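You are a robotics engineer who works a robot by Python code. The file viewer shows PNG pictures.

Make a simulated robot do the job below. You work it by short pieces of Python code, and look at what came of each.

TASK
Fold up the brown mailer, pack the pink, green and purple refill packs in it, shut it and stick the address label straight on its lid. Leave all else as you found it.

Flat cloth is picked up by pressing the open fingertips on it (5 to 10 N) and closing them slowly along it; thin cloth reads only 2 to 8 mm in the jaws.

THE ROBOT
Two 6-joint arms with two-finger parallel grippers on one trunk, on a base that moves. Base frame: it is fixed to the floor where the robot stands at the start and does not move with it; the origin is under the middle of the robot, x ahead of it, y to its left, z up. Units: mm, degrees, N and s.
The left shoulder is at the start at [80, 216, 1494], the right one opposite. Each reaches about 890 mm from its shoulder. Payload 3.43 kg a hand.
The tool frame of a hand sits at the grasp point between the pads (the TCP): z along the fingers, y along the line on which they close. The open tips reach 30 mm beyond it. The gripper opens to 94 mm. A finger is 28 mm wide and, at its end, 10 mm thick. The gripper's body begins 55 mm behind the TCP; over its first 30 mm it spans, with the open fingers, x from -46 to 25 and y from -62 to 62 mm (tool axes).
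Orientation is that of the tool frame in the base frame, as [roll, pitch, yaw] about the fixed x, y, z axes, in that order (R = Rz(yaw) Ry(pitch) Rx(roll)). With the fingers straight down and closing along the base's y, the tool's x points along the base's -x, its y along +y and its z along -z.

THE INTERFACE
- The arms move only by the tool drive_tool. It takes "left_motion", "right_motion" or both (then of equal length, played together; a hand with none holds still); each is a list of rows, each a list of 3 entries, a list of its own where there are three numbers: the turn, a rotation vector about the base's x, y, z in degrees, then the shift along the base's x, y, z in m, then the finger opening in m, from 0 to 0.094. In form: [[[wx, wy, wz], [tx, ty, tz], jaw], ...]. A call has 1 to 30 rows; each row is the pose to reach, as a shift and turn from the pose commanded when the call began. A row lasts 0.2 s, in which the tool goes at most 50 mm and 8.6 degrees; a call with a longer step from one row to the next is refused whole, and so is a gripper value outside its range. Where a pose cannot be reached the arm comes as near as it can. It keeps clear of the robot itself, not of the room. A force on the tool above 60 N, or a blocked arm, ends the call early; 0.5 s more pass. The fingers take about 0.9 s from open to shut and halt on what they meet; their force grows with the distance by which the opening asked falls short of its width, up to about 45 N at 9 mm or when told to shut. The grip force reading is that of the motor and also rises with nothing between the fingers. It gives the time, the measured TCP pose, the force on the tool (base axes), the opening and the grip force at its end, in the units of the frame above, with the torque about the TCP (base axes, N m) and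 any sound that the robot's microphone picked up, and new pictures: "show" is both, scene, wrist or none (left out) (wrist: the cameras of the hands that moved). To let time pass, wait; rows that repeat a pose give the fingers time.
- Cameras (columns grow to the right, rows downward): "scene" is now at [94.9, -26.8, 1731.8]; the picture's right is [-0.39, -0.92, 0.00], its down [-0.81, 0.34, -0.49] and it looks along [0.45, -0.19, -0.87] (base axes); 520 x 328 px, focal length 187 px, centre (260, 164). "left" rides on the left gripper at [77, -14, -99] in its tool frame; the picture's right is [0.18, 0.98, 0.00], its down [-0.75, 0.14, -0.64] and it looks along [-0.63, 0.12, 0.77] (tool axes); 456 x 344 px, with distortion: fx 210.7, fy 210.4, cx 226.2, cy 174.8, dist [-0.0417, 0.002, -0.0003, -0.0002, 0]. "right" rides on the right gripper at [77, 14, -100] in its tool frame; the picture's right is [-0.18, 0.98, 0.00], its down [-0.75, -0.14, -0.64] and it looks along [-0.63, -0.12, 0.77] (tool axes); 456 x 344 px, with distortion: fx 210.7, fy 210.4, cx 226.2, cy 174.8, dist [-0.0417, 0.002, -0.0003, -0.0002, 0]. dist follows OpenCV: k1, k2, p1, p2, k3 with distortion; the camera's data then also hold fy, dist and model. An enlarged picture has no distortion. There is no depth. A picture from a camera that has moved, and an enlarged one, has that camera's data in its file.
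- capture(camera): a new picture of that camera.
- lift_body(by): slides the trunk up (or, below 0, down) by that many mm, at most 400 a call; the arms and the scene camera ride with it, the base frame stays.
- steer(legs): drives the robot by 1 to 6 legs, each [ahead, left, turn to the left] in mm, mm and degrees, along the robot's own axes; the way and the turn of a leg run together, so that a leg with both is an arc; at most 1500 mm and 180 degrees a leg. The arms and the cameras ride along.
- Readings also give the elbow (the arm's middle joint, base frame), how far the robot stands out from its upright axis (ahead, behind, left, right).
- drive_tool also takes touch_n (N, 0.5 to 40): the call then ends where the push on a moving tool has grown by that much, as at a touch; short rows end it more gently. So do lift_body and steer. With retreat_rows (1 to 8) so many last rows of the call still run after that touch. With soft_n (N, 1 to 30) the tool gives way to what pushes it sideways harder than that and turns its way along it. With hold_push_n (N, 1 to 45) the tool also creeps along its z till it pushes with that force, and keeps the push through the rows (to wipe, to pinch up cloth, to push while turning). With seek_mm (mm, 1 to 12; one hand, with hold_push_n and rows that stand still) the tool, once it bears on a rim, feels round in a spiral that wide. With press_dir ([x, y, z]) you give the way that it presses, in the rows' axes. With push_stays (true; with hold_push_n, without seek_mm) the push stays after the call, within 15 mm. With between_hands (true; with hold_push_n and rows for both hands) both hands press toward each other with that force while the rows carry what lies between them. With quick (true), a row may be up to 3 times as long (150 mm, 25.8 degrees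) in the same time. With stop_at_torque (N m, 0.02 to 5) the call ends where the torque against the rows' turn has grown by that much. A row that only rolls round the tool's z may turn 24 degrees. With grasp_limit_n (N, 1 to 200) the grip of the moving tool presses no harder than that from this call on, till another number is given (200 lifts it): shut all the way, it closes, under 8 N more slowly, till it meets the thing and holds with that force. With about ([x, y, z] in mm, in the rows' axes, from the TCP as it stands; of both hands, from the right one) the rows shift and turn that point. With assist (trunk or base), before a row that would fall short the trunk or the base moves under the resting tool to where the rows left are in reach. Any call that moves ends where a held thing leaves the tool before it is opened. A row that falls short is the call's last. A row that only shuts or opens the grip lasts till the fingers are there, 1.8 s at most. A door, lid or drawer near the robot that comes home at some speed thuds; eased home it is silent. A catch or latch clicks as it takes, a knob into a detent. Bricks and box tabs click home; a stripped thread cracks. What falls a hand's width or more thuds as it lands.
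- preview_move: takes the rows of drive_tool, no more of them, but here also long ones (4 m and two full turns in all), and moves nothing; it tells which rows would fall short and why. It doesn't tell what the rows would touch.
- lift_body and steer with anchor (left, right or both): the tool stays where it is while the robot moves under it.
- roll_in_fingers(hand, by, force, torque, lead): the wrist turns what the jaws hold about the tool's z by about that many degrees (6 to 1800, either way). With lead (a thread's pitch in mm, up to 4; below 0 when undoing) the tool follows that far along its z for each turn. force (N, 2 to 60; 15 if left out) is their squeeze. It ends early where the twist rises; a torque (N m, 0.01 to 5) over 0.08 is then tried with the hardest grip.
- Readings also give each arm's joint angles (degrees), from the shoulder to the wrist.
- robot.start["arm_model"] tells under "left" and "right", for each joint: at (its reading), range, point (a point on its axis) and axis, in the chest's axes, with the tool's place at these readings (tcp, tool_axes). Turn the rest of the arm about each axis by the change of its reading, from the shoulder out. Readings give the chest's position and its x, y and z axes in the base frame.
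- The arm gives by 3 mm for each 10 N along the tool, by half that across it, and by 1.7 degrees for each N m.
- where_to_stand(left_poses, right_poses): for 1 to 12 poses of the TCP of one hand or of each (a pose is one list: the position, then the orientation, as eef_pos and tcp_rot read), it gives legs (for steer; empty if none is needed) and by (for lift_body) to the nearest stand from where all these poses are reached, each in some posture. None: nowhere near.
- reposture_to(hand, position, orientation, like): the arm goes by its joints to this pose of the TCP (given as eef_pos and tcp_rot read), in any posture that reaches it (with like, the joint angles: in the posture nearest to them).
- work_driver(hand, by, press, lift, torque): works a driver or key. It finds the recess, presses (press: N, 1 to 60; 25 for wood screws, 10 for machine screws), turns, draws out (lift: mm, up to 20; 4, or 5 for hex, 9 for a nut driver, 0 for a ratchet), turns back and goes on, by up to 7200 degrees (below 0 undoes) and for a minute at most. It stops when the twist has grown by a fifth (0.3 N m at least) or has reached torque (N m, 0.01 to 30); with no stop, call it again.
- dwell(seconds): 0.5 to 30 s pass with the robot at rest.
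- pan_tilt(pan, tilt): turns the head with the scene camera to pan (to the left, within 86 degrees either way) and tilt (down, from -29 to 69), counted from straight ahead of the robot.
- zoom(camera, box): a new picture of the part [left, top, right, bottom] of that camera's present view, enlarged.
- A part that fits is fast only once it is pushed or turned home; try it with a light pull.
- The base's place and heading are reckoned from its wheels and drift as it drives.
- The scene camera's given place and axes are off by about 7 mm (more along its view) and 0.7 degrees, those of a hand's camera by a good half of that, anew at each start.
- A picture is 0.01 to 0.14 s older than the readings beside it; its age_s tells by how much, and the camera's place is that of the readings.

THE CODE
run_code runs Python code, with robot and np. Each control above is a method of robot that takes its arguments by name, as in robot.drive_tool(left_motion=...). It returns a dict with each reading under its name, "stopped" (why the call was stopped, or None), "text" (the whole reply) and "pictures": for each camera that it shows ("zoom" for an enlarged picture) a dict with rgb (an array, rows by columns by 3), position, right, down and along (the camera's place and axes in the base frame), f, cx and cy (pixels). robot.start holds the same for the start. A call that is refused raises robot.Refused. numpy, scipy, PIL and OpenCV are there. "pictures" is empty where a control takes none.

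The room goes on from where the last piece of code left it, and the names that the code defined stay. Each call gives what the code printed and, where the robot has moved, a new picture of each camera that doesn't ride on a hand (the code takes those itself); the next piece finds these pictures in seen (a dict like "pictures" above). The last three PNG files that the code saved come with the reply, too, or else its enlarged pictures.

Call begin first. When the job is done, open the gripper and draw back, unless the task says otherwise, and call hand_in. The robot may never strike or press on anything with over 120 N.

Request:
begin()

```text
The code runs in /workdir/runs/start0.
clock: 0.0
left_eef_pos: [538.9, 446.6, 1054.5]
left_tcp_rot: [179.9, 0.0, -179.9]
left_contact_force: [0.4, 0.6, -0.2]
left_wrist_torque: [-0.01, 0.02, 0.0]
left_width: 94.0
left_gripper_force: 0.0
left_joint angles: [26.8, 27.8, 0.0, 81.4, 0.0, -109.2, -26.8]
left_elbow: [261.1, 306.2, 1188.7]
right_eef_pos: [449.5, -369.5, 984.1]
right_tcp_rot: [179.9, -0.1, -179.9]
right_contact_force: [0.4, -0.3, -0.2]
right_wrist_torque: [0.01, 0.0, 0.02]
right_width: 93.9
right_gripper_force: 0.1
right_joint angles: [22.6, 7.7, 0.0, 98.0, 0.0, -105.7, -22.6]
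right_elbow: [160.0, -245.4, 1140.3]
trunk travel left (down, up): [-826.0, 14.0]
robot x, y, heading: [1.4, -2.4, -0.1]
stands out: [590.0, 332.0, 509.0, 432.0]
chest position: [0.1, -0.3, 1495.1]
chest axes: [[1.0, 0.0, -0.0002], [0.0, 1.0, 0.0], [0.0002, 0.0, 1.0]]
head pan, tilt: [-22.6, 60.7]
at 0 s; pictures: scene
```

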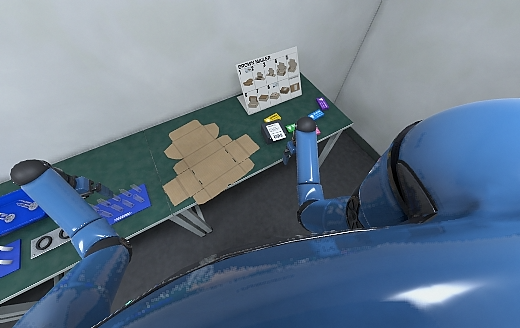

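```python
import json
print(robot.start.keys())
print(robot.start['arm_model'])
from PIL import Image
def save(p,name,scale=1):
    im=Image.fromarray(p['rgb'])
    if scale!=1: im=im.resize((int(im.width*scale),int(im.height*scale)),Image.LANCZOS)
    im.save(name)
r=robot.zoom(camera='scene',box=[228,40,312,120]); save(r['pictures']['zoom'],'a.png')
print({k:v for k,v in r['pictures']['zoom'].items() if k!='rgb'}, r['pictures']['zoom']['rgb'].shape)
r=robot.zoom(camera='scene',box=[150,110,270,215]); save(r['pictures']['zoom'],'b.png')
r=robot.zoom(camera='scene',box=[250,85,340,165]); save(r['pictures']['zoom'],'c.png')
```

```text
dict_keys(['stopped', 'text', 'clock', 'left_eef_pos', 'left_tcp_rot', 'left_contact_force', 'left_wrist_torque', 'left_width', 'left_gripper_force', 'left_joint angles', 'left_elbow', 'right_eef_pos', 'right_tcp_rot', 'right_contact_force', 'right_wrist_torque', 'right_width', 'right_gripper_force', 'right_joint angles', 'right_elbow', 'trunk travel left (down, up)', 'robot x, y, heading', 'stands out', 'chest position', 'chest axes', 'head pan, tilt', 'pictures', 'arm_model'])
{'left': {'at': [26.77, 27.8, 0.0, 81.36, 0.0, -109.16, -26.77], 'range': [[-107.0, 107.0], [-66.0, 124.0], [0.0, 0.0], [2.0, 147.0], [-164.0, 164.0], [-115.0, 115.0], [-172.0, 172.0]], 'point': [[79.6, 215.6, 102.1], [79.7, 215.6, 0.2], [124.9, 238.4, -95.9], [259.9, 306.5, -303.1], [356.4, 355.2, -304.7], [538.5, 447.1, -233.8], [538.5, 447.1, -303.8]], 'axis': [[-0.0002, 0.0, 1.0], [0.4505, -0.8928, 0.0001], [0.0, 0.0, 0.0], [0.4505, -0.8928, 0.0001], [-0.8433, -0.4255, -0.3284], [0.4505, -0.8928, 0.0], [-0.0002, -0.0001, 1.0]], 'slides': [False, False, False, False, False, False, False], 'tcp': [538.5, 447.1, -438.8], 'tool_axes': [[-1.0, 0.0, -0.0002], [0.0, 1.0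, 0.0001], [0.0002, 0.0001, -1.0]]}, 'right': {'at': [22.64, 7.71, 0.0, 98.02, 0.0, -105.72, -22.64], 'range': [[-107.0, 107.0], [-66.0, 124.0], [0.0, 0.0], [2.0, 147.0], [-164.0, 164.0], [-115.0, 115.0], [-172.0, 172.0]], 'point': [[79.6, -215.7, 102.1], [79.7, -215.7, 0.2], [93.1, -221.3, -107.5], [158.4, -248.5, -354.0], [258.0, -290.0, -362.0], [449.8, -370.0, -303.5], [449.8, -370.0, -373.5]], 'axis': [[0.0002, 0.0, -1.0], [-0.3849, -0.923, -0.0001], [0.0, 0.0, 0.0], [-0.3849, -0.923, -0.0001], [0.8884, -0.3705, 0.2712], [-0.3849, -0.923, 0.0], [0.0002, -0.0001, -1.0]], 'slides': [False, False, False, False, False, False, False], 'tcp': [449.9, -370.0, -508.5], 'tool_axes': [[-1.0, 0.0, -0.0002], [0.0, 1.0, -0.0001], [0.0002, -0.0001, -1.0]]}}
{'position': array([  94.9,  -26.8, 1731.8]), 'right': array([-3.850e-01, -9.229e-01,  1.000e-04]), 'down': array([-0.805 ,  0.3358, -0.4891]), 'along': array([ 0.4514, -0.1884, -0.8722]), 'f': 766.9, 'cx': 219.0, 'cy': 508.4, 'age_s': 0.113} (328, 520, 3)
at 0 s; pictures: a.png, b.png, c.png
```

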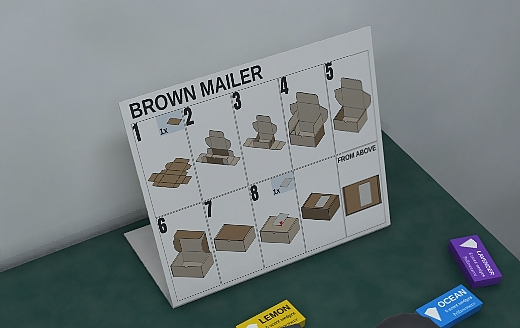

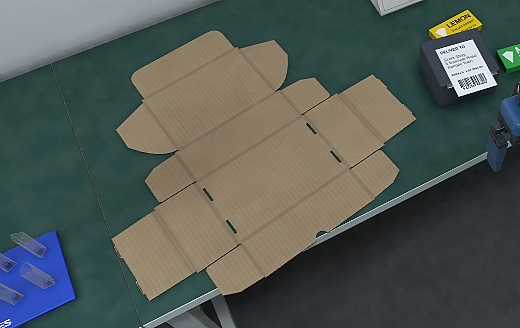

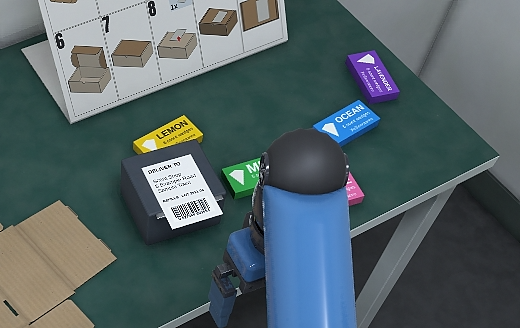

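```python
r=robot.zoom(camera='scene',box=[238,54,278,88]); save(r['pictures']['zoom'],'a.png',2)
r=robot.zoom(camera='scene',box=[265,48,305,82]); save(r['pictures']['zoom'],'b.png',2)
r=robot.zoom(camera='scene',box=[242,74,304,114]); save(r['pictures']['zoom'],'c.png',2)
```

```text
at 0 s; pictures: a.png, b.png, c.png
```

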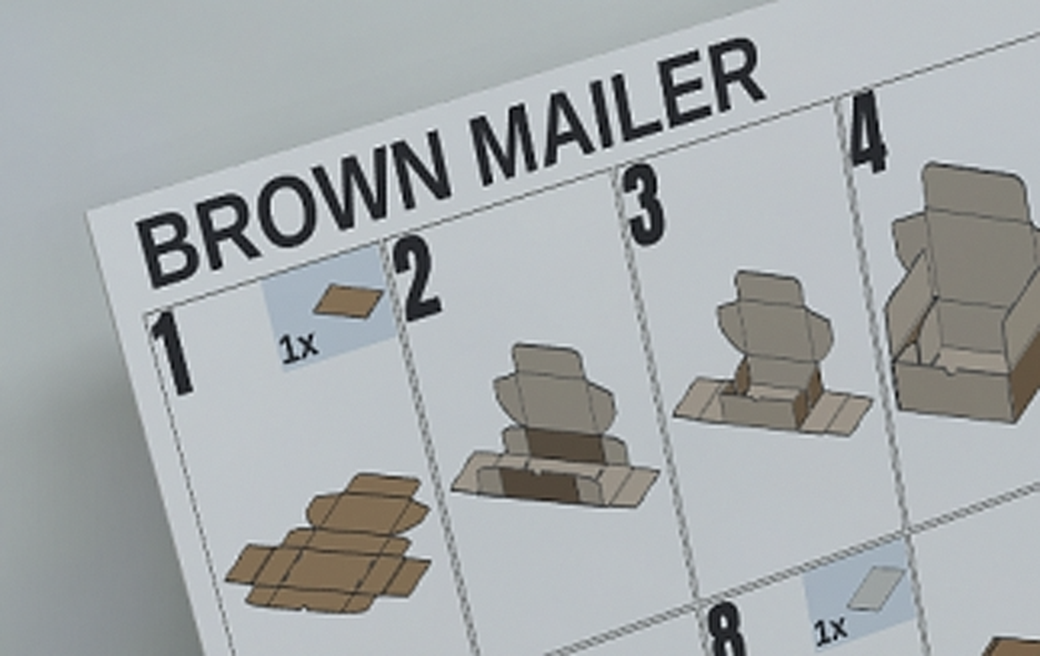

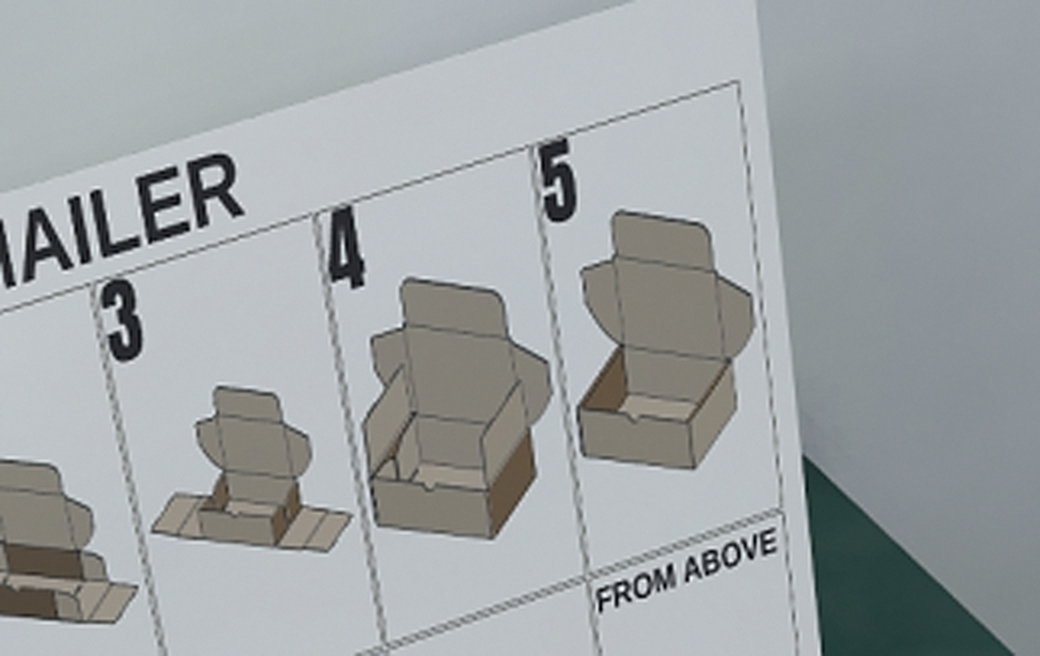

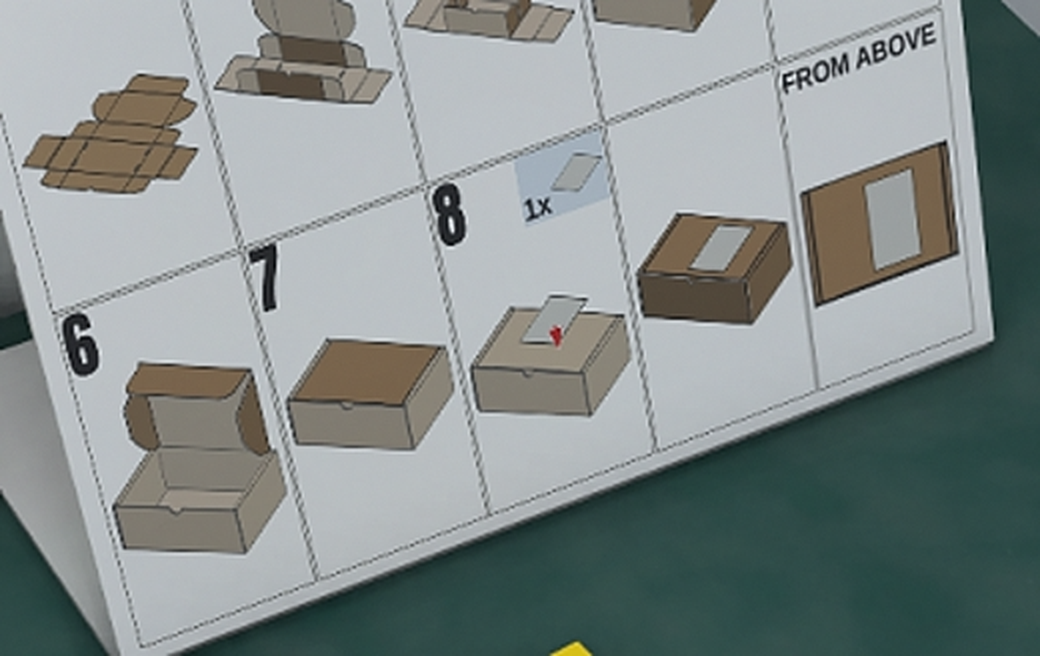

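```python
r=robot.pan_tilt(pan=0,tilt=55); p=r['pictures']['scene']; save(p,'a.png',2); S0=p
print({k:v for k,v in p.items() if k!='rgb'})
L=robot.capture(camera='left')['pictures']['left']; save(L,'b.png',2)
R=robot.capture(camera='right')['pictures']['right']; save(R,'c.png',2)
print({k:v for k,v in L.items() if k!='rgb'})
print({k:v for k,v in R.items() if k!='rgb'})
```

```text
{'position': array([1.0740e+02, 1.0000e-01, 1.7392e+03]), 'right': array([ 0., -1.,  0.]), 'down': array([-0.8185,  0.    , -0.5745]), 'along': array([ 0.5745,  0.    , -0.8185]), 'f': 187.0, 'cx': 260.0, 'cy': 164.0, 'age_s': 0.111}
{'position': array([ 462.2,  432. , 1154.1]), 'right': array([-1.842e-01,  9.829e-01, -3.000e-04]), 'down': array([0.7539, 0.1415, 0.6416]), 'along': array([ 0.6307,  0.118 , -0.767 ]), 'f': 210.7, 'cx': 226.2, 'cy': 174.8, 'fy': 210.4, 'dist': array([-0.0417,  0.002 , -0.0003, -0.0002,  0.    ]), 'model': 'radial', 'age_s': 0.106}
{'position': array([ 372.8, -354.7, 1083.7]), 'right': array([ 1.826e-01,  9.832e-01, -3.000e-04]), 'down': array([ 0.7542, -0.1399,  0.6416]), 'along': array([ 0.6307, -0.1173, -0.767 ]), 'f': 210.7, 'cx': 226.2, 'cy': 174.8, 'fy': 210.4, 'dist': array([-0.0417,  0.002 , -0.0003, -0.0002,  0.    ]), 'model': 'radial', 'age_s': 0.082}
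at 1 s; pictures: scene, a.png, b.png, c.png
```

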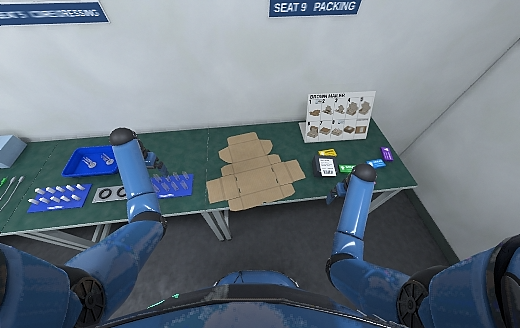

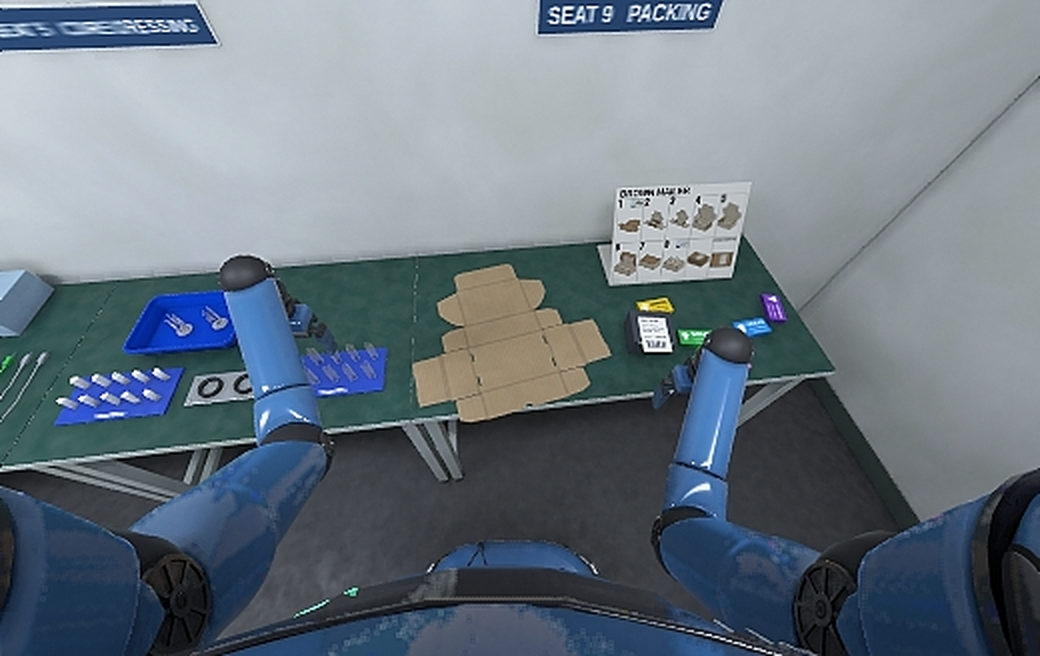

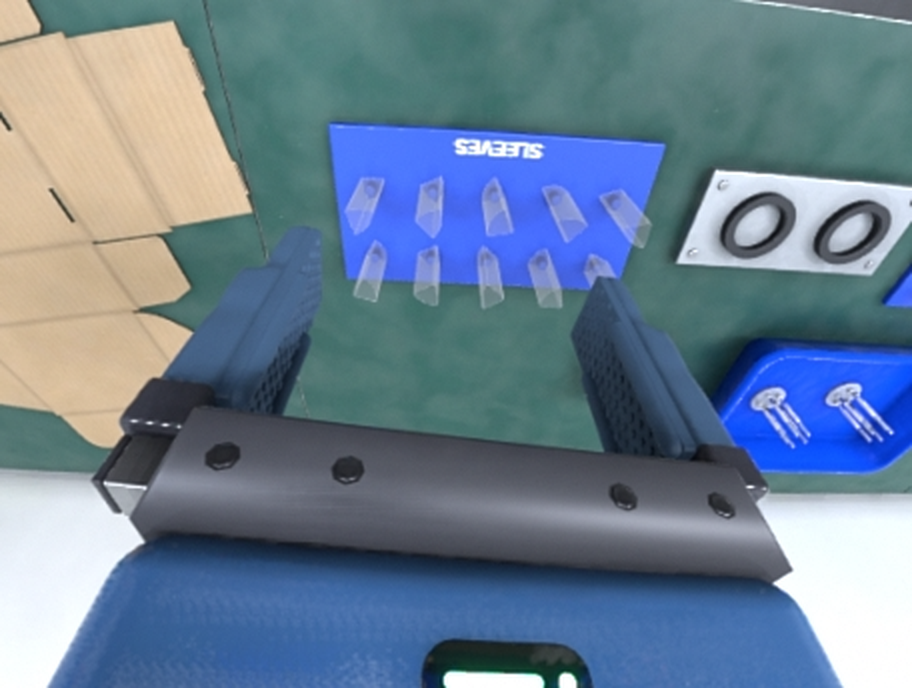

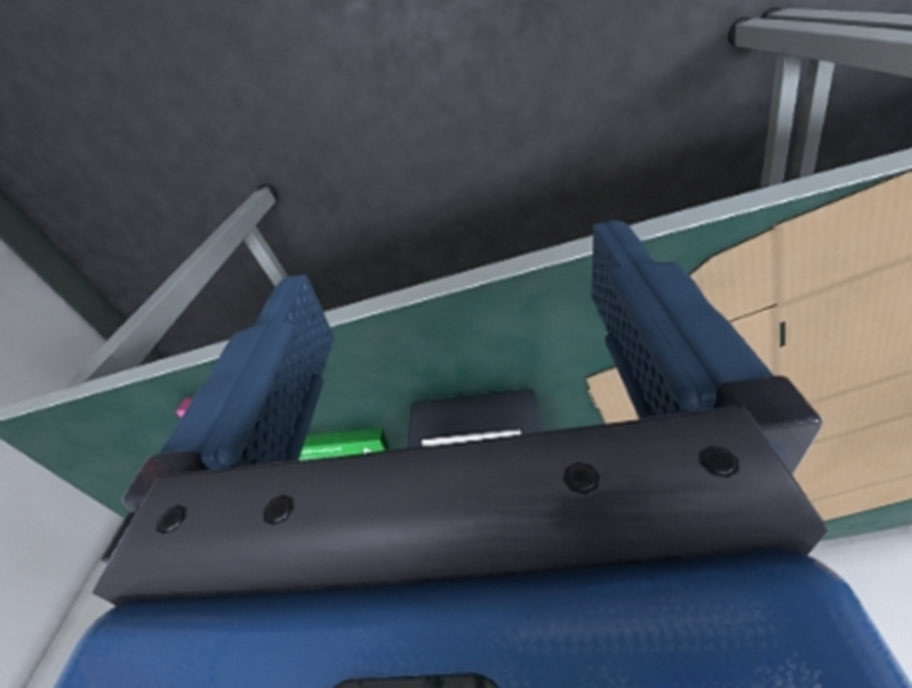

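```python
import cv2
from scipy.spatial.transform import Rotation as Rot
from scipy.optimize import least_squares
from PIL import ImageDraw
np.set_printoptions(precision=1,suppress=True,linewidth=150)
def Kof(p): return np.array([[p['f'],0,p['cx']],[0,p.get('fy',p['f']),p['cy']],[0,0,1.]])
def Rc(p): return np.stack([p['right'],p['down'],p['along']],1)
def ray(p,u,v):
    if 'dist' in p and p['dist'] is not None:
        x,y=cv2.undistortPoints(np.array([[[u,v]]],float),Kof(p),np.array(p['dist'],float))[0,0]
    else: x,y=(u-p['cx'])/p['f'],(v-p['cy'])/p.get('fy',p['f'])
    d=Rc(p)@np.array([x,y,1.]); return np.array(p['position'],float),d/np.linalg.norm(d)
def onz(p,u,v,z):
    o,d=ray(p,u,v); return o+d*(z-o[2])/d[2]
def onplane(p,u,v,P0,n):
    o,d=ray(p,u,v); return o+d*((np.array(P0)-o)@n)/(d@n)
def tri(*obs):
    A=np.zeros((3,3));b=np.zeros(3);rs=[]
    for p,u,v in obs:
        o,d=ray(p,u,v);M=np.eye(3)-np.outer(d,d);A+=M;b+=M@o;rs.append((o,M))
    X=np.linalg.solve(A,b); return X,[round(float(np.linalg.norm(M@(X-o))),1) for o,M in rs]
def proj(p,X):
    X=np.atleast_2d(np.array(X,float)); c=(X-p['position'])@Rc(p)
    x=c[:,0]/c[:,2];y=c[:,1]/c[:,2]
    if 'dist' in p and p['dist'] is not None:
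        k1,k2,p1,p2,k3=p['dist'];r2=x*x+y*y;s=1+k1*r2+k2*r2*r2+k3*r2**3
        x,y=x*s+2*p1*x*y+p2*(r2+2*x*x),y*s+p1*(r2+2*y*y)+2*p2*x*y
    return np.stack([x*p['f']+p['cx'],y*p.get('fy',p['f'])+p['cy']],1)
print(tri((S0,413/2,363/2),(L,250/2,212/2)))
print(tri((S0,420/2,406/2),(L,173/2,21/2)))
print(tri((S0,387/2,348/2),(L,347/2,278/2)))
print(tri((S0,383/2,390/2),(L,331/2,124/2)))
print(tri((S0,611/2,354/2),(R,587/2,377/2)))
print(tri((S0,834/2,371/2),(R,0/2,420/2)))
```

```text
(array([620.6, 297.2, 832.8]), [3.7, 3.7])
(array([498.9, 260. , 827.9]), [0.7, 0.7])
(array([665.2, 376.5, 838. ]), [4.5, 4.5])
(array([540.4, 361.9, 837. ]), [0.3, 0.3])
(array([ 689.9, -273.7,  772.7]), [0.2, 0.2])
(array([ 610.5, -883.8,  808.2]), [2.4, 2.4])
at 1 s; pictures: none, as the robot has not moved
```

```python
def ortho(p,z,x0,x1,y0,y1,s=2,name=None,grid=50,T=None):
    # image: up=+x, left=+y ; T optional 4x4 local->base
    H=int((x1-x0)*s);W=int((y1-y0)*s)
    xs=x1-(np.arange(H)+.5)/s; ys=y1-(np.arange(W)+.5)/s
    X,Y=np.meshgrid(xs,ys,indexing='ij'); P=np.stack([X.ravel(),Y.ravel(),np.full(X.size,z)],1)
    if T is not None: P=P@T[:3,:3].T+T[:3,3]
    uv=proj(p,P).astype(np.float32)
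    img=cv2.remap(p['rgb'],uv[:,0].reshape(H,W),uv[:,1].reshape(H,W),cv2.INTER_CUBIC)
    im=Image.fromarray(img);d=ImageDraw.Draw(im,'RGBA')
    if grid:
        for x in np.arange(np.ceil(x0/grid)*grid,x1,grid):
            r=(x1-x)*s; d.line([(0,r),(W,r)],fill=(255,255,0,70)); d.text((2,r),str(int(x)),fill=(255,255,0,255))
        for y in np.arange(np.ceil(y0/grid)*grid,y1,grid):
            c=(y1-y)*s; d.line([(c,0),(c,H)],fill=(255,255,0,70)); d.text((c+2,2),str(int(y)),fill=(255,255,0,255))
    if name: im.save(name)
    return im
def zoom(box,cam='scene'): return robot.zoom(camera=cam,box=[float(b) for b in box])['pictures']['zoom']
Z=zoom([198,125,315,216]); save(Z,'a.png',2)
ortho(Z,831,420,1020,-330,330,1.6,'b.png')
ortho(S0,830,400,1200,-950,450,0.8,'c.png',grid=100)
```

```text
at 1 s; pictures: a.png, b.png, c.png
```

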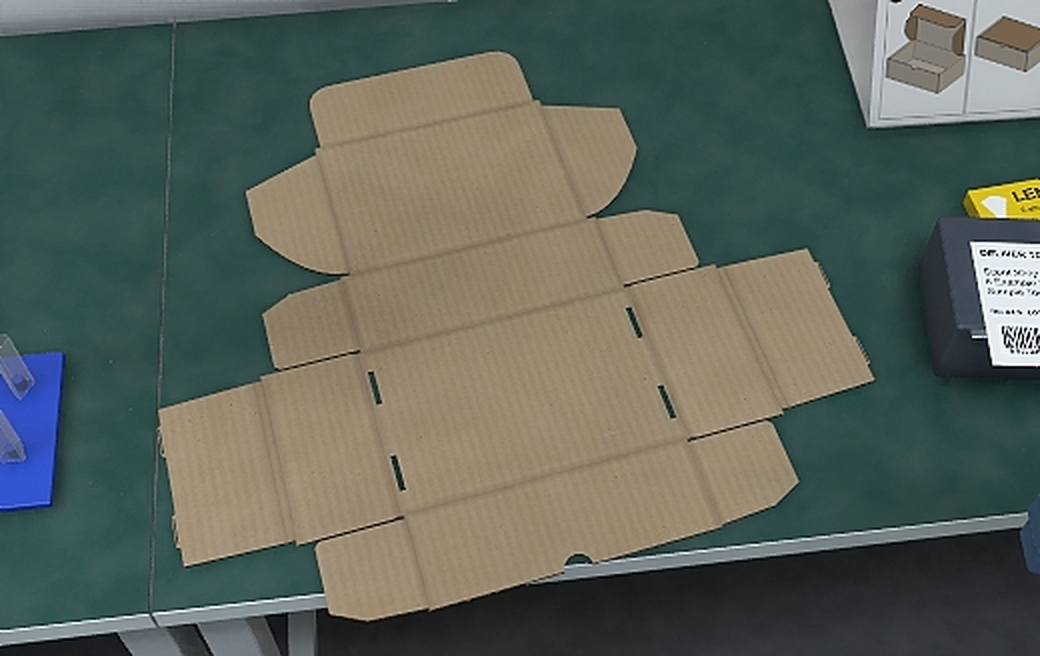

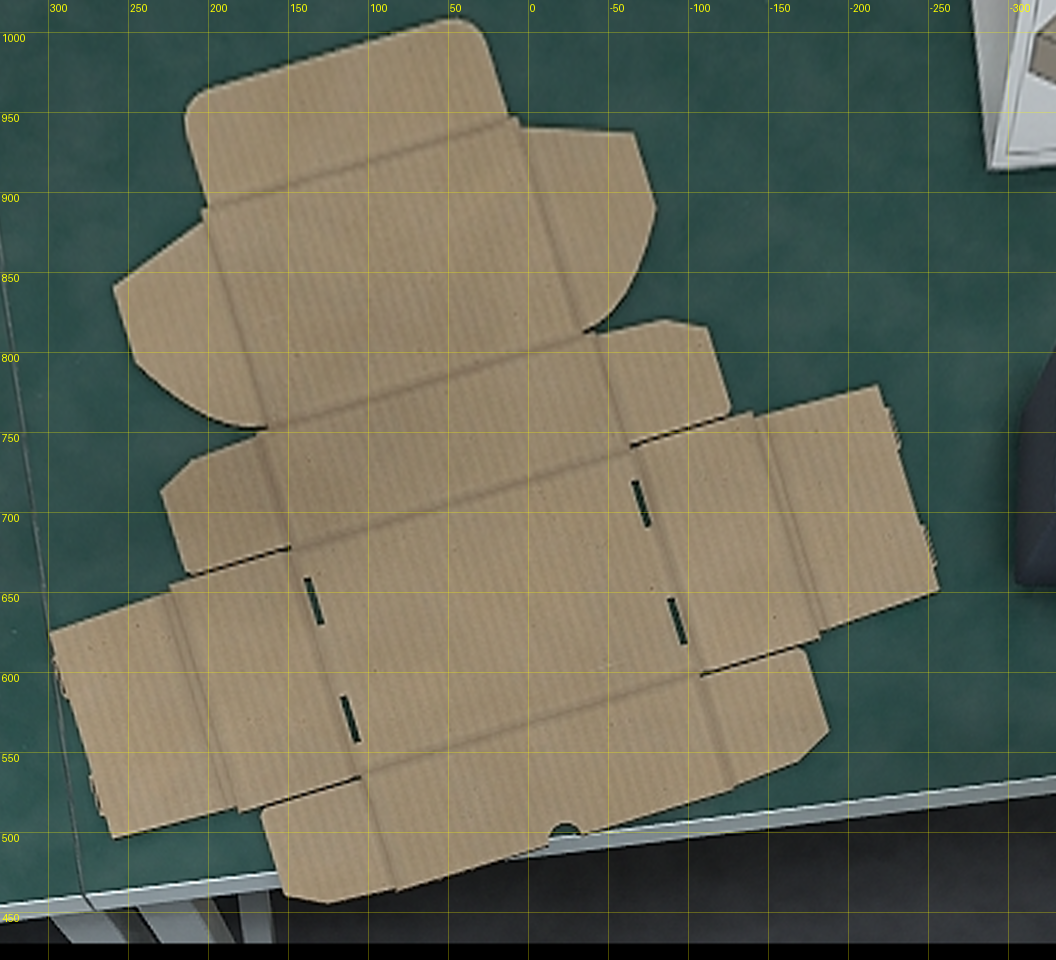

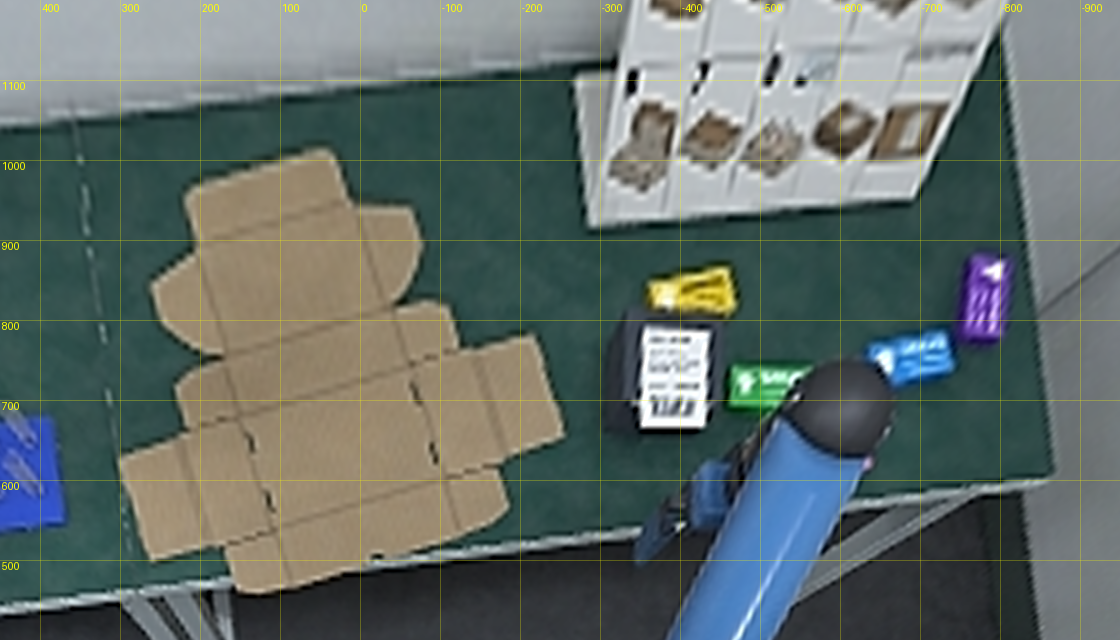

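```python
AM=robot.start['arm_model']
def fk(side,q,chest=None,full=False):
    m=AM[side]; R=np.eye(3); t=np.zeros(3); pts=[]
    for i in range(7):
        a=np.array(m['axis'][i]); p=np.array(m['point'][i])
        pts.append(R@p+t)
        if np.linalg.norm(a)<.5: continue
        Ri=Rot.from_rotvec(a/np.linalg.norm(a)*np.radians(q[i]-m['at'][i])).as_matrix()
        t=R@(p-Ri@p)+t; R=R@Ri
    P=R@np.array(m['tcp'])+t; Rt=R@np.array(m['tool_axes']).T
    if chest is not None:
        cp,cR=chest; P=cR@P+cp; Rt=cR@Rt; pts=[cR@x+cp for x in pts]
    return (P,Rt,pts) if full else (P,Rt)
for s in ['left','right']:
    print(fk(s,[0]*7,full=True))
    for i in range(7):
        q=[0]*7;q[i]=10; P,Rt=fk(s,q); P0,R0=fk(s,[0]*7); print(i,np.round(Rot.from_matrix(Rt@R0.T).as_rotvec(degrees=True),2))
save(zoom([105,115,185,190]),'a.png',2)
save(zoom([315,155,395,215]),'b.png',2)
save(robot.zoom(camera='left',box=[0,0,150,150])['pictures']['zoom'],'c.png',2)
```

```text
(array([  79.8,  215.6, -884.7]), array([[-1.,  0.,  0.],
       [ 0.,  1., -0.],
       [-0., -0., -1.]]), [array([ 79.6, 215.6, 102.1]), array([ 79.7, 215.6,   0.2]), array([  79.7,  215.6, -108.4]), array([ 116.8,  215.6, -362.2]), array([  79.8,  215.6, -463.8]), array([  79.8,  215.6, -679.7]), array([  79.8,  215.6, -749.7])])
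0 [-0.  0. 10.]
1 [  0. -10.   0.]
2 [-0. -0. -0.]
3 [  0. -10.   0.]
4 [-0.  0. 10.]
5 [ -0. -10.   0.]
6 [-0.  0. 10.]
(array([  79.8, -215.6, -884.8]), array([[-1., -0.,  0.],
       [-0.,  1.,  0.],
       [-0.,  0., -1.]]), [array([  79.6, -215.7,  102.1]), array([  79.7, -215.7,    0.2]), array([  79.6, -215.7, -108.5]), array([ 116.7, -215.7, -362.2]), array([  79.7, -215.6, -463.9]), array([  79.7, -215.7, -679.8]), array([  79.7, -215.6, -749.8])])
0 [  0.  -0. -10.]
1 [  0. -10.  -0.]
2 [ 0. -0. -0.]
3 [  0. -10.  -0.]
4 [  0.   0. -10.]
5 [  0. -10.  -0.]
6 [  0.   0. -10.]
at 1 s; pictures: a.png, b.png, c.png
```

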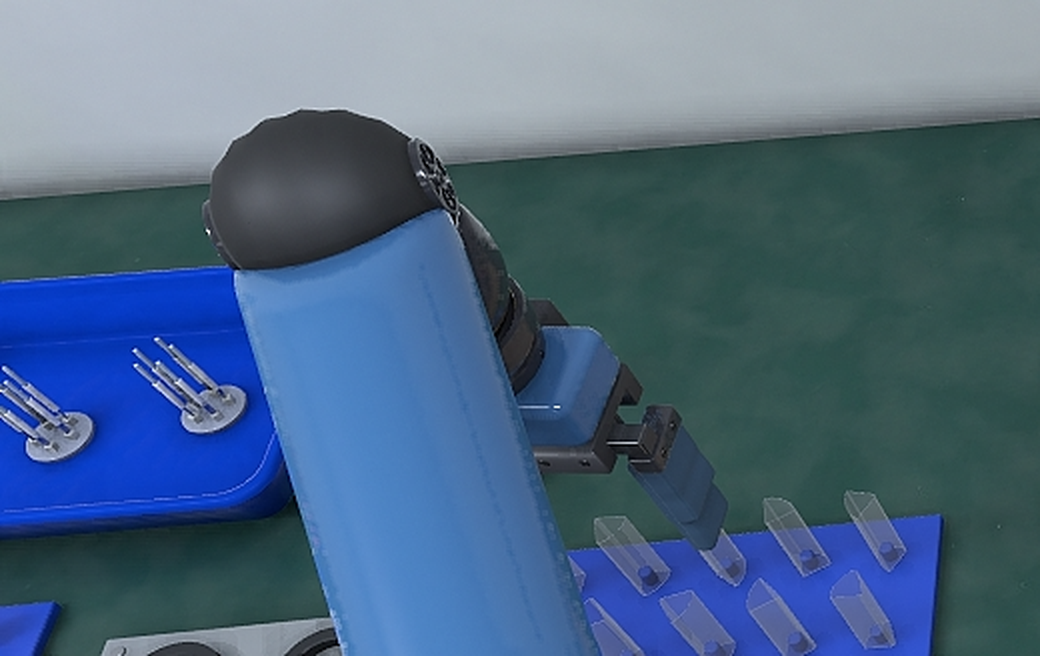

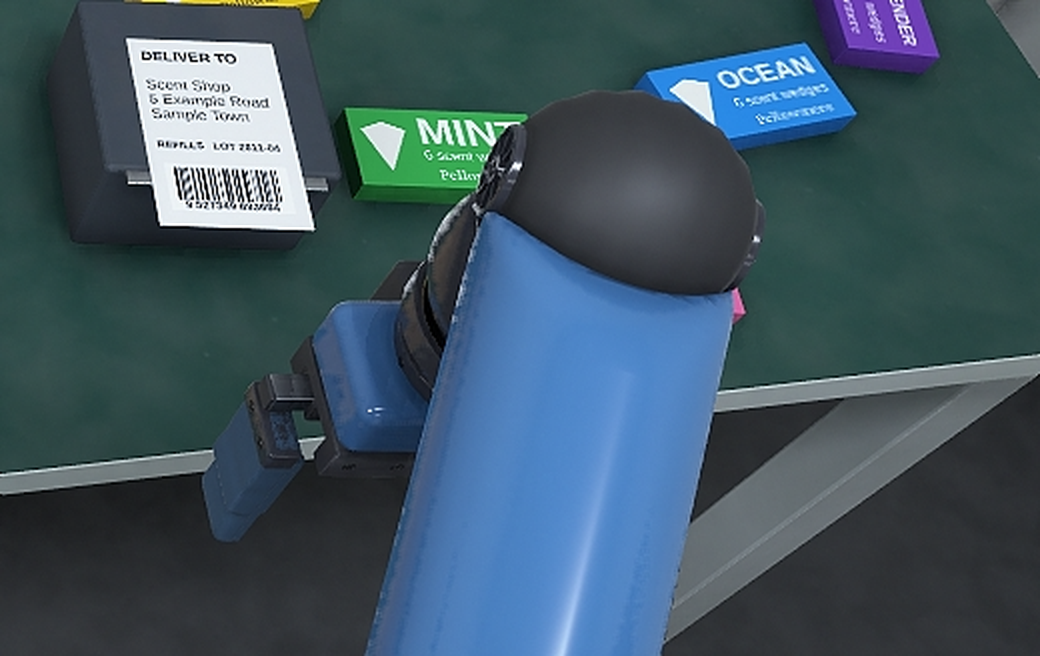

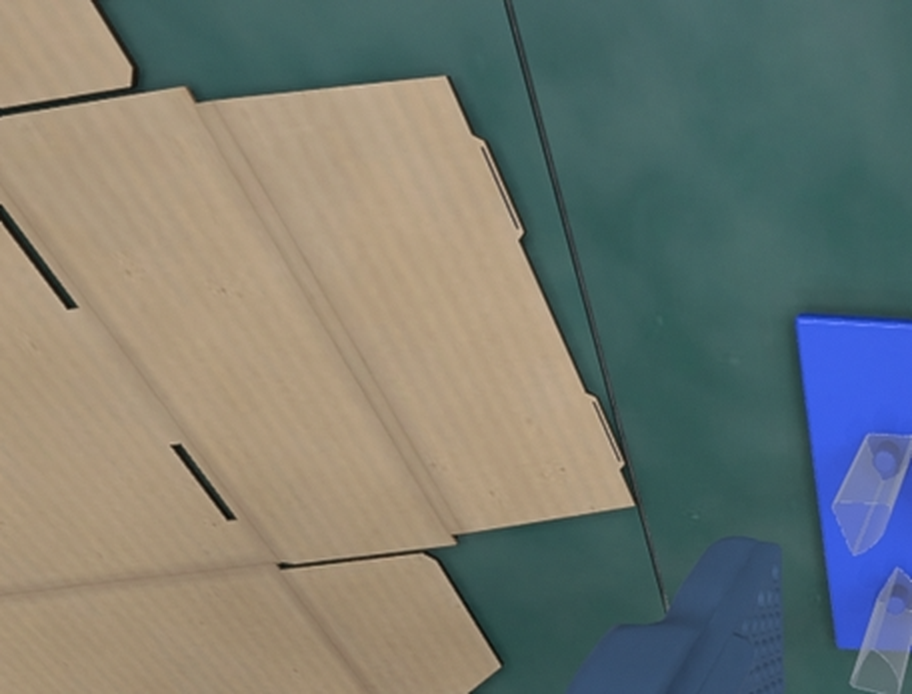

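```python
def Rx(a): return Rot.from_euler('x',a,degrees=True).as_matrix()
def Ry(a): return Rot.from_euler('y',a,degrees=True).as_matrix()
def Rz(a): return Rot.from_euler('z',a,degrees=True).as_matrix()
def Rax(ax,a): ax=np.array(ax,float); return Rot.from_rotvec(ax/np.linalg.norm(ax)*np.radians(a)).as_matrix()
RD=np.diag([-1.,1,-1])
LIM=np.array(AM['left']['range'])
def ik(side,P,R,chest):
    cp,cR=chest; sg=1 if side=='left' else -1
    P=cR.T@(np.array(P,float)-cp); R=cR.T@R
    W=P-205*R[:,2]-np.array([79.7,215.6*sg,0.2]); out=[]
    yaw=np.degrees(np.arctan2(W[1],W[0])); r=np.hypot(W[0],W[1])
    for yw,rr in [(yaw,r),((yaw+360)%360-180,-r)]:
        L1,L2=364.3,319.6; D=np.hypot(rr,W[2]); c=(D*D-L1*L1-L2*L2)/(2*L1*L2)
        if abs(c)>1: continue
        e=np.arccos(c); al=np.degrees(np.arctan2(rr,-W[2])-np.arctan2(L2*np.sin(e),L1+L2*np.cos(e)))
        q1=al-5.85; q3=np.degrees(e)+5.85+6.65
        M=(Rz(yw)@Ry(-(q1+q3))).T@R@RD
        b=np.degrees(np.arccos(np.clip(M[2,2],-1,1))); a=np.degrees(np.arctan2(M[1,2],M[0,2])); g=np.degrees(np.arctan2(M[2,1],-M[2,0]))
        w=lambda x:(x+180)%360-180
        for A,B,G in [(a,b,g),(w(a+180),-b,w(g+180))]:
            q=np.array([sg*yw,q1,0,q3,sg*A,-B,sg*G]); idx=[0,1,3,4,5,6]
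            mg=min(np.min(q[idx]-LIM[idx,0]),np.min(LIM[idx,1]-q[idx]),np.degrees(e))
            out.append((mg,q))
    return out
ST={}
CMD={}
def upd(r):
    for k,v in r.items():
        if k not in('pictures',): ST[k]=v
    return r
def pose(side): return np.array(ST[side+'_eef_pos'],float),Rot.from_euler('xyz',ST[side+'_tcp_rot'],degrees=True).as_matrix()
def chest(): return np.array(ST['chest position'],float),np.array(ST['chest axes'],float).T
def Q(side): return np.array(ST[side+'_joint angles'],float)
r=upd(robot.pan_tilt(pan=0,tilt=69)); S1=r['pictures']['scene']
for s in ['left','right']:
    print(Q(s)); print(ik(s,*pose(s),chest()))
print(r['text'])
save(S1,'a.png',2)
print(onz(S0,443/2,482/2,0),onz(S0,458/2,479/2,0),onz(S0,515/2,541/2,250),onz(S0,430/2,570/2,250),onz(S0,596/2,570/2,250))
```

```text
[  26.8   27.8    0.    81.4    0.  -109.2  -26.8]
[(np.float64(6.171224432717835), array([  26.7,   27.7,    0. ,   81.1,   -0.1, -108.8,  -26.6])), (np.float64(-15.908251608816727), array([ 26.7,  27.7,   0. ,  81.1, 179.9, 108.8, 153.4])), (np.float64(-46.29733079767925), array([-153.3, -103. ,    0. ,   81.1,  179.8,  -21.8,  -26.4])), (np.float64(-46.29733079767925), array([-153.3, -103. ,    0. ,   81.1,   -0.2,   21.8,  153.6]))]
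[  22.6    7.7    0.    98.     0.  -105.7  -22.6]
[(np.float64(9.547667529393365), array([  22.6,    7.6,    0. ,   97.7,    0.1, -105.5,  -22.7])), (np.float64(-15.942010985580112), array([  22.6,    7.6,    0. ,   97.7, -179.9,  105.5,  157.3])), (np.float64(-50.41267087140659), array([-157.4,  -97.6,    0. ,   97.7, -142.2,   -0.1,  -60.5])), (np.float64(-50.41267087140659), array([-157.4,  -97.6,    0. ,   97.7,   37.8,    0.1,  119.5]))]
clock: 2.4
left_eef_pos: [538.8, 446.6, 1054.5]
left_tcp_rot: [179.9, 0.0, -179.9]
left_contact_force: [-0.1, 0.7, 0.8]
left_wrist_torque: [0.02, 0.0, -0.01]
left_width: 94.0
left_gripper_force: 0.0
left_joint angles: [26.8, 27.8, 0.0, 81.4, 0.0, -109.2, -26.8]
left_elbow: [261.1, 306.2, 1188.7]
right_eef_pos: [449.4, -369.5, 984.2]
right_tcp_rot: [179.9, -0.1, -179.9]
right_contact_force: [0.6, -0.5, -0.3]
right_wrist_torque: [-0.02, 0.01, -0.01]
right_width: 93.9
right_gripper_force: 0.0
right_joint angles: [22.6, 7.7, 0.0, 98.0, 0.0, -105.7, -22.6]
right_elbow: [160.0, -245.4, 1140.3]
trunk travel left (down, up): [-826.0, 14.0]
robot x, y, heading: [1.4, -2.4, -0.1]
stands out: [590.0, 332.0, 509.0, 432.0]
chest position: [0.0, -0.3, 1495.1]
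chest axes: [[1.0, 0.0, -0.0001], [0.0, 1.0, 0.0], [0.0001, 0.0, 1.0]]
head pan, tilt: [0.0, 68.6]
[498.9 339.5   0. ] [511.4 274.6  -0. ] [248.2  17.5 250. ] [163.6 301.2 250. ] [ 163.6 -254.2  250. ]
at 2 s; pictures: scene, a.png
```

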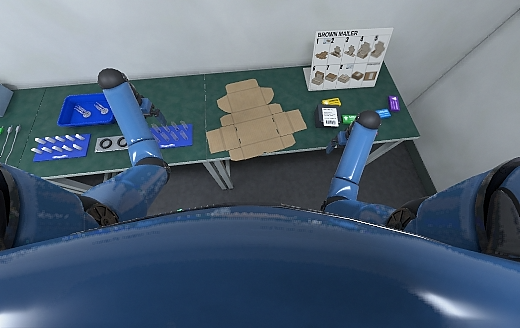

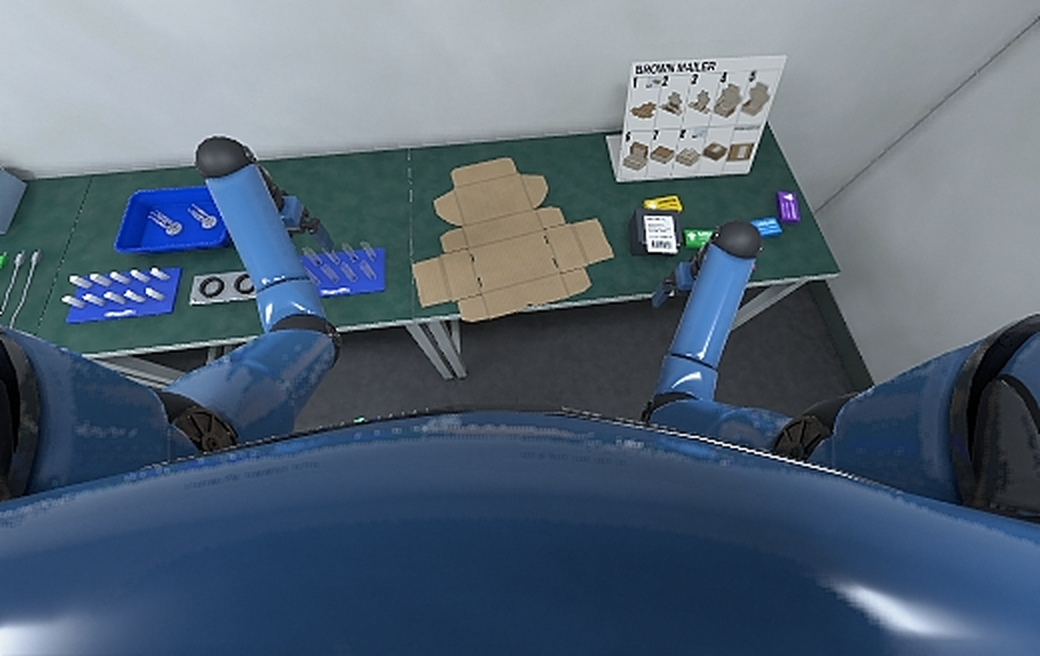

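```python
from scipy.spatial.transform import Slerp
JAW={'left':94.,'right':94.}
def sync(side=None):
    for s in ([side] if side else ['left','right']): CMD[s]=pose(s)
def rot_angle(A,B): return np.degrees(Rot.from_matrix(A@B.T).magnitude())
def brief(r,sides=('left','right')):
    for s in sides:
        print(' ',s,np.array(r[s+'_eef_pos']),np.array(r[s+'_tcp_rot']),'F',np.array(r[s+'_contact_force']),'T',r[s+'_wrist_torque'],'w',r[s+'_width'],'g',r[s+'_gripper_force'])
    if r.get('stopped'): print('  STOPPED:',r['stopped'])
    known=('clock','left_','right_','trunk','robot x','stands','chest','head','at ')
    for l in r['text'].split('\n'):
        if l and not l.startswith(known): print('  >>',l)
def interp(A,B,n):
    sl=Slerp([0,1],Rot.from_matrix([A[1],B[1]]))
    return [(A[0]+(B[0]-A[0])*k/n,sl(k/n).as_matrix()) for k in range(1,n+1)]
def nsteps(A,B,step,astep): return max(1,int(np.ceil(np.linalg.norm(B[0]-A[0])/step)),int(np.ceil(rot_angle(A[1],B[1])/astep)))
def densify(start,way,step=30,astep=7):
    out=[];A=start
    for B in way:
        B=(np.array(B[0],float),B[1]); out+=interp(A,B,nsteps(A,B,step,astep));A=B
    return out
def track(side,path,q0=None,ch=None):
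    q=Q(side) if q0 is None else q0; ch=ch or chest(); res=[]
    for P,R in path:
        s=ik(side,P,R,ch)
        if not s: res.append((-99,q,0)); continue
        mg,qn=min(s,key=lambda t:np.abs(t[1]-q).sum()+(1000 if t[0]<-15 else 0))
        res.append((mg,qn,np.abs(qn-q).max())); q=qn
    return res
def check(side,path,q0=None,ch=None,verbose=False):
    res=track(side,path,q0,ch); m=min(t[0] for t in res); j=max(t[2] for t in res)
    if verbose:
        for (P,R),t in zip(path,res): print(P,round(t[0],1),t[1])
    return m,j
def play(paths,jaws=None,quiet=False,force=False,**kw):
    # paths: {side:[(P,R),...]} dense, absolute
    jaws=jaws or {}
    n=max(len(p) for p in paths.values())
    paths={s:list(p)+[p[-1]]*(n-len(p)) for s,p in paths.items()}
    for s,p in paths.items():
        m,j=check(s,p)
        if (m<0.5 or j>45) and not force:
            check(s,p,verbose=True); raise RuntimeError(f'{s}: margin {m:.1f} jump {j:.1f}')
    for i in range(0,n,30):
        args={}
        for s,p in paths.items():
            P0,R0=CMD[s]; jw=jaws.get(s,JAW[s]); rows=[]
            for k in range(i,min(n,i+30)):
                P,R=p[k]; j=jw[min(k,len(jw)-1)] if isinstance(jw,(list,np.ndarray)) else jw
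                rows.append([Rot.from_matrix(R@R0.T).as_rotvec(degrees=True).tolist(),((P-P0)/1000).tolist(),float(j)/1000])
            args[s+'_motion']=rows
        r=upd(robot.drive_tool(**args,**kw))
        for s,p in paths.items():
            JAW[s]=args[s+'_motion'][-1][2]*1000
            if r['stopped'] or 'hold_push_n' in kw or 'soft_n' in kw: sync(s)
            else:
                CMD[s]=p[min(n,i+30)-1]
                e=np.linalg.norm(pose(s)[0]-CMD[s][0]); ea=rot_angle(pose(s)[1],CMD[s][1])
                if e>3 or ea>1.5: print(f'  ! {s} off by {e:.1f} mm {ea:.1f} deg')
                if np.linalg.norm(r[s+'_contact_force'])<1.5 and (e>3 or ea>1.5): sync(s)
        if r['stopped']: break
    if not quiet or r['stopped']: brief(r,list(paths))
    return r
def go(side,*way,jaw=None,step=30,astep=7,**kw):
    return play({side:densify(CMD[side],way,step,astep)},{side:jaw} if jaw is not None else None,**kw)
def grip(side,jaw,**kw): return play({side:[CMD[side]]},{side:jaw},**kw)
def rel(side,d,**kw): return go(side,(CMD[side][0]+np.array(d,float),CMD[side][1]),**kw)
def cap(cam): return robot.capture(camera=cam)['pictures'][cam]
r=upd(robot.pan_tilt(pan=0,tilt=62))
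r=upd(robot.steer(legs=[[100,-40,7]])); print(r['text']); sync()
S1=r['pictures']['scene']
```

```text
clock: 5.7
left_eef_pos: [586.2, 471.8, 1055.3]
left_tcp_rot: [180.0, -0.1, -173.4]
left_contact_force: [0.2, 0.0, -0.2]
left_wrist_torque: [-0.01, 0.01, 0.0]
left_width: 94.0
left_gripper_force: 0.0
left_joint angles: [26.7, 27.8, 0.0, 81.4, 0.0, -109.2, -26.8]
left_elbow: [324.0, 303.2, 1187.9]
right_eef_pos: [591.1, -349.1, 984.6]
right_tcp_rot: [-180.0, -0.1, -173.5]
right_contact_force: [-0.3, 0.9, -0.5]
right_wrist_torque: [0.02, 0.01, 0.01]
right_width: 93.9
right_gripper_force: 0.0
right_joint angles: [22.6, 7.7, 0.0, 97.9, 0.0, -105.7, -22.6]
right_elbow: [284.5, -263.2, 1139.8]
trunk travel left (down, up): [-826.0, 14.0]
robot x, y, heading: [100.8, -33.5, 6.6]
stands out: [592.0, 405.0, 509.0, 432.0]
chest position: [102.5, -33.4, 1493.7]
chest axes: [[0.9935, 0.1136, -0.0013], [-0.1136, 0.9935, 0.0002], [0.0013, -0.0001, 1.0]]
head pan, tilt: [0.0, 62.1]
at 6 s; pictures: scene
```

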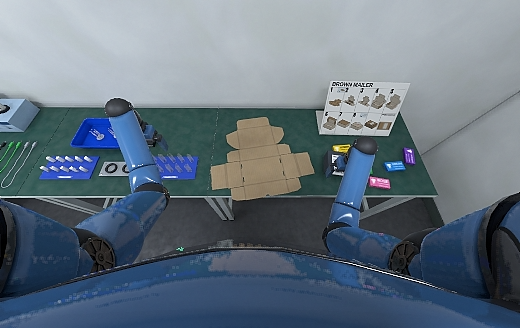

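```python
def nrm(v): v=np.array(v,float); return v/np.linalg.norm(v)
def tool(z,x=None,y=None):
    z=nrm(z)
    if x is not None: x=np.array(x,float); x=nrm(x-z*(x@z)); y=np.cross(z,x)
    else: y=np.array(y,float); y=nrm(y-z*(y@z)); x=np.cross(y,z)
    return np.stack([x,y,z],1)
def down(yaw): return Rz(yaw)@RD
Z=zoom([200,110,325,205]); Z1=Z
ortho(Z,831,420,1020,-330,330,1.6,'a.png')
pl=densify(CMD['left'],[([580,200,1010],down(-60))]); pr=densify(CMD['right'],[([600,-150,1000],down(70))])
r=play({'left':pl,'right':pr},{'left':40,'right':0},show='wrist')
L=r['pictures']['left'];R=r['pictures']['right']; save(L,'b.png',2); save(R,'c.png',2)
```

```text
left [ 578.4  201.2 1008.5] [179.9  -0.1 119.8] F [ 0.   0.  -0.1] T [0.0, -0.02, 0.0] w 40.8 g 0.0
  right [ 598.3 -150.  1000.5] [-180.    -0.3 -109.8] F [-0.7  0.2  0.2] T [0.02, 0.02, -0.02] w 0.0 g 34.5
  >> left joints allow a turn about the tool's z of: [110.0, -230.0]
  >> right joints allow a turn about the tool's z of: [230.0, -110.0]
at 8 s; pictures: scene, a.png, b.png, c.png
```

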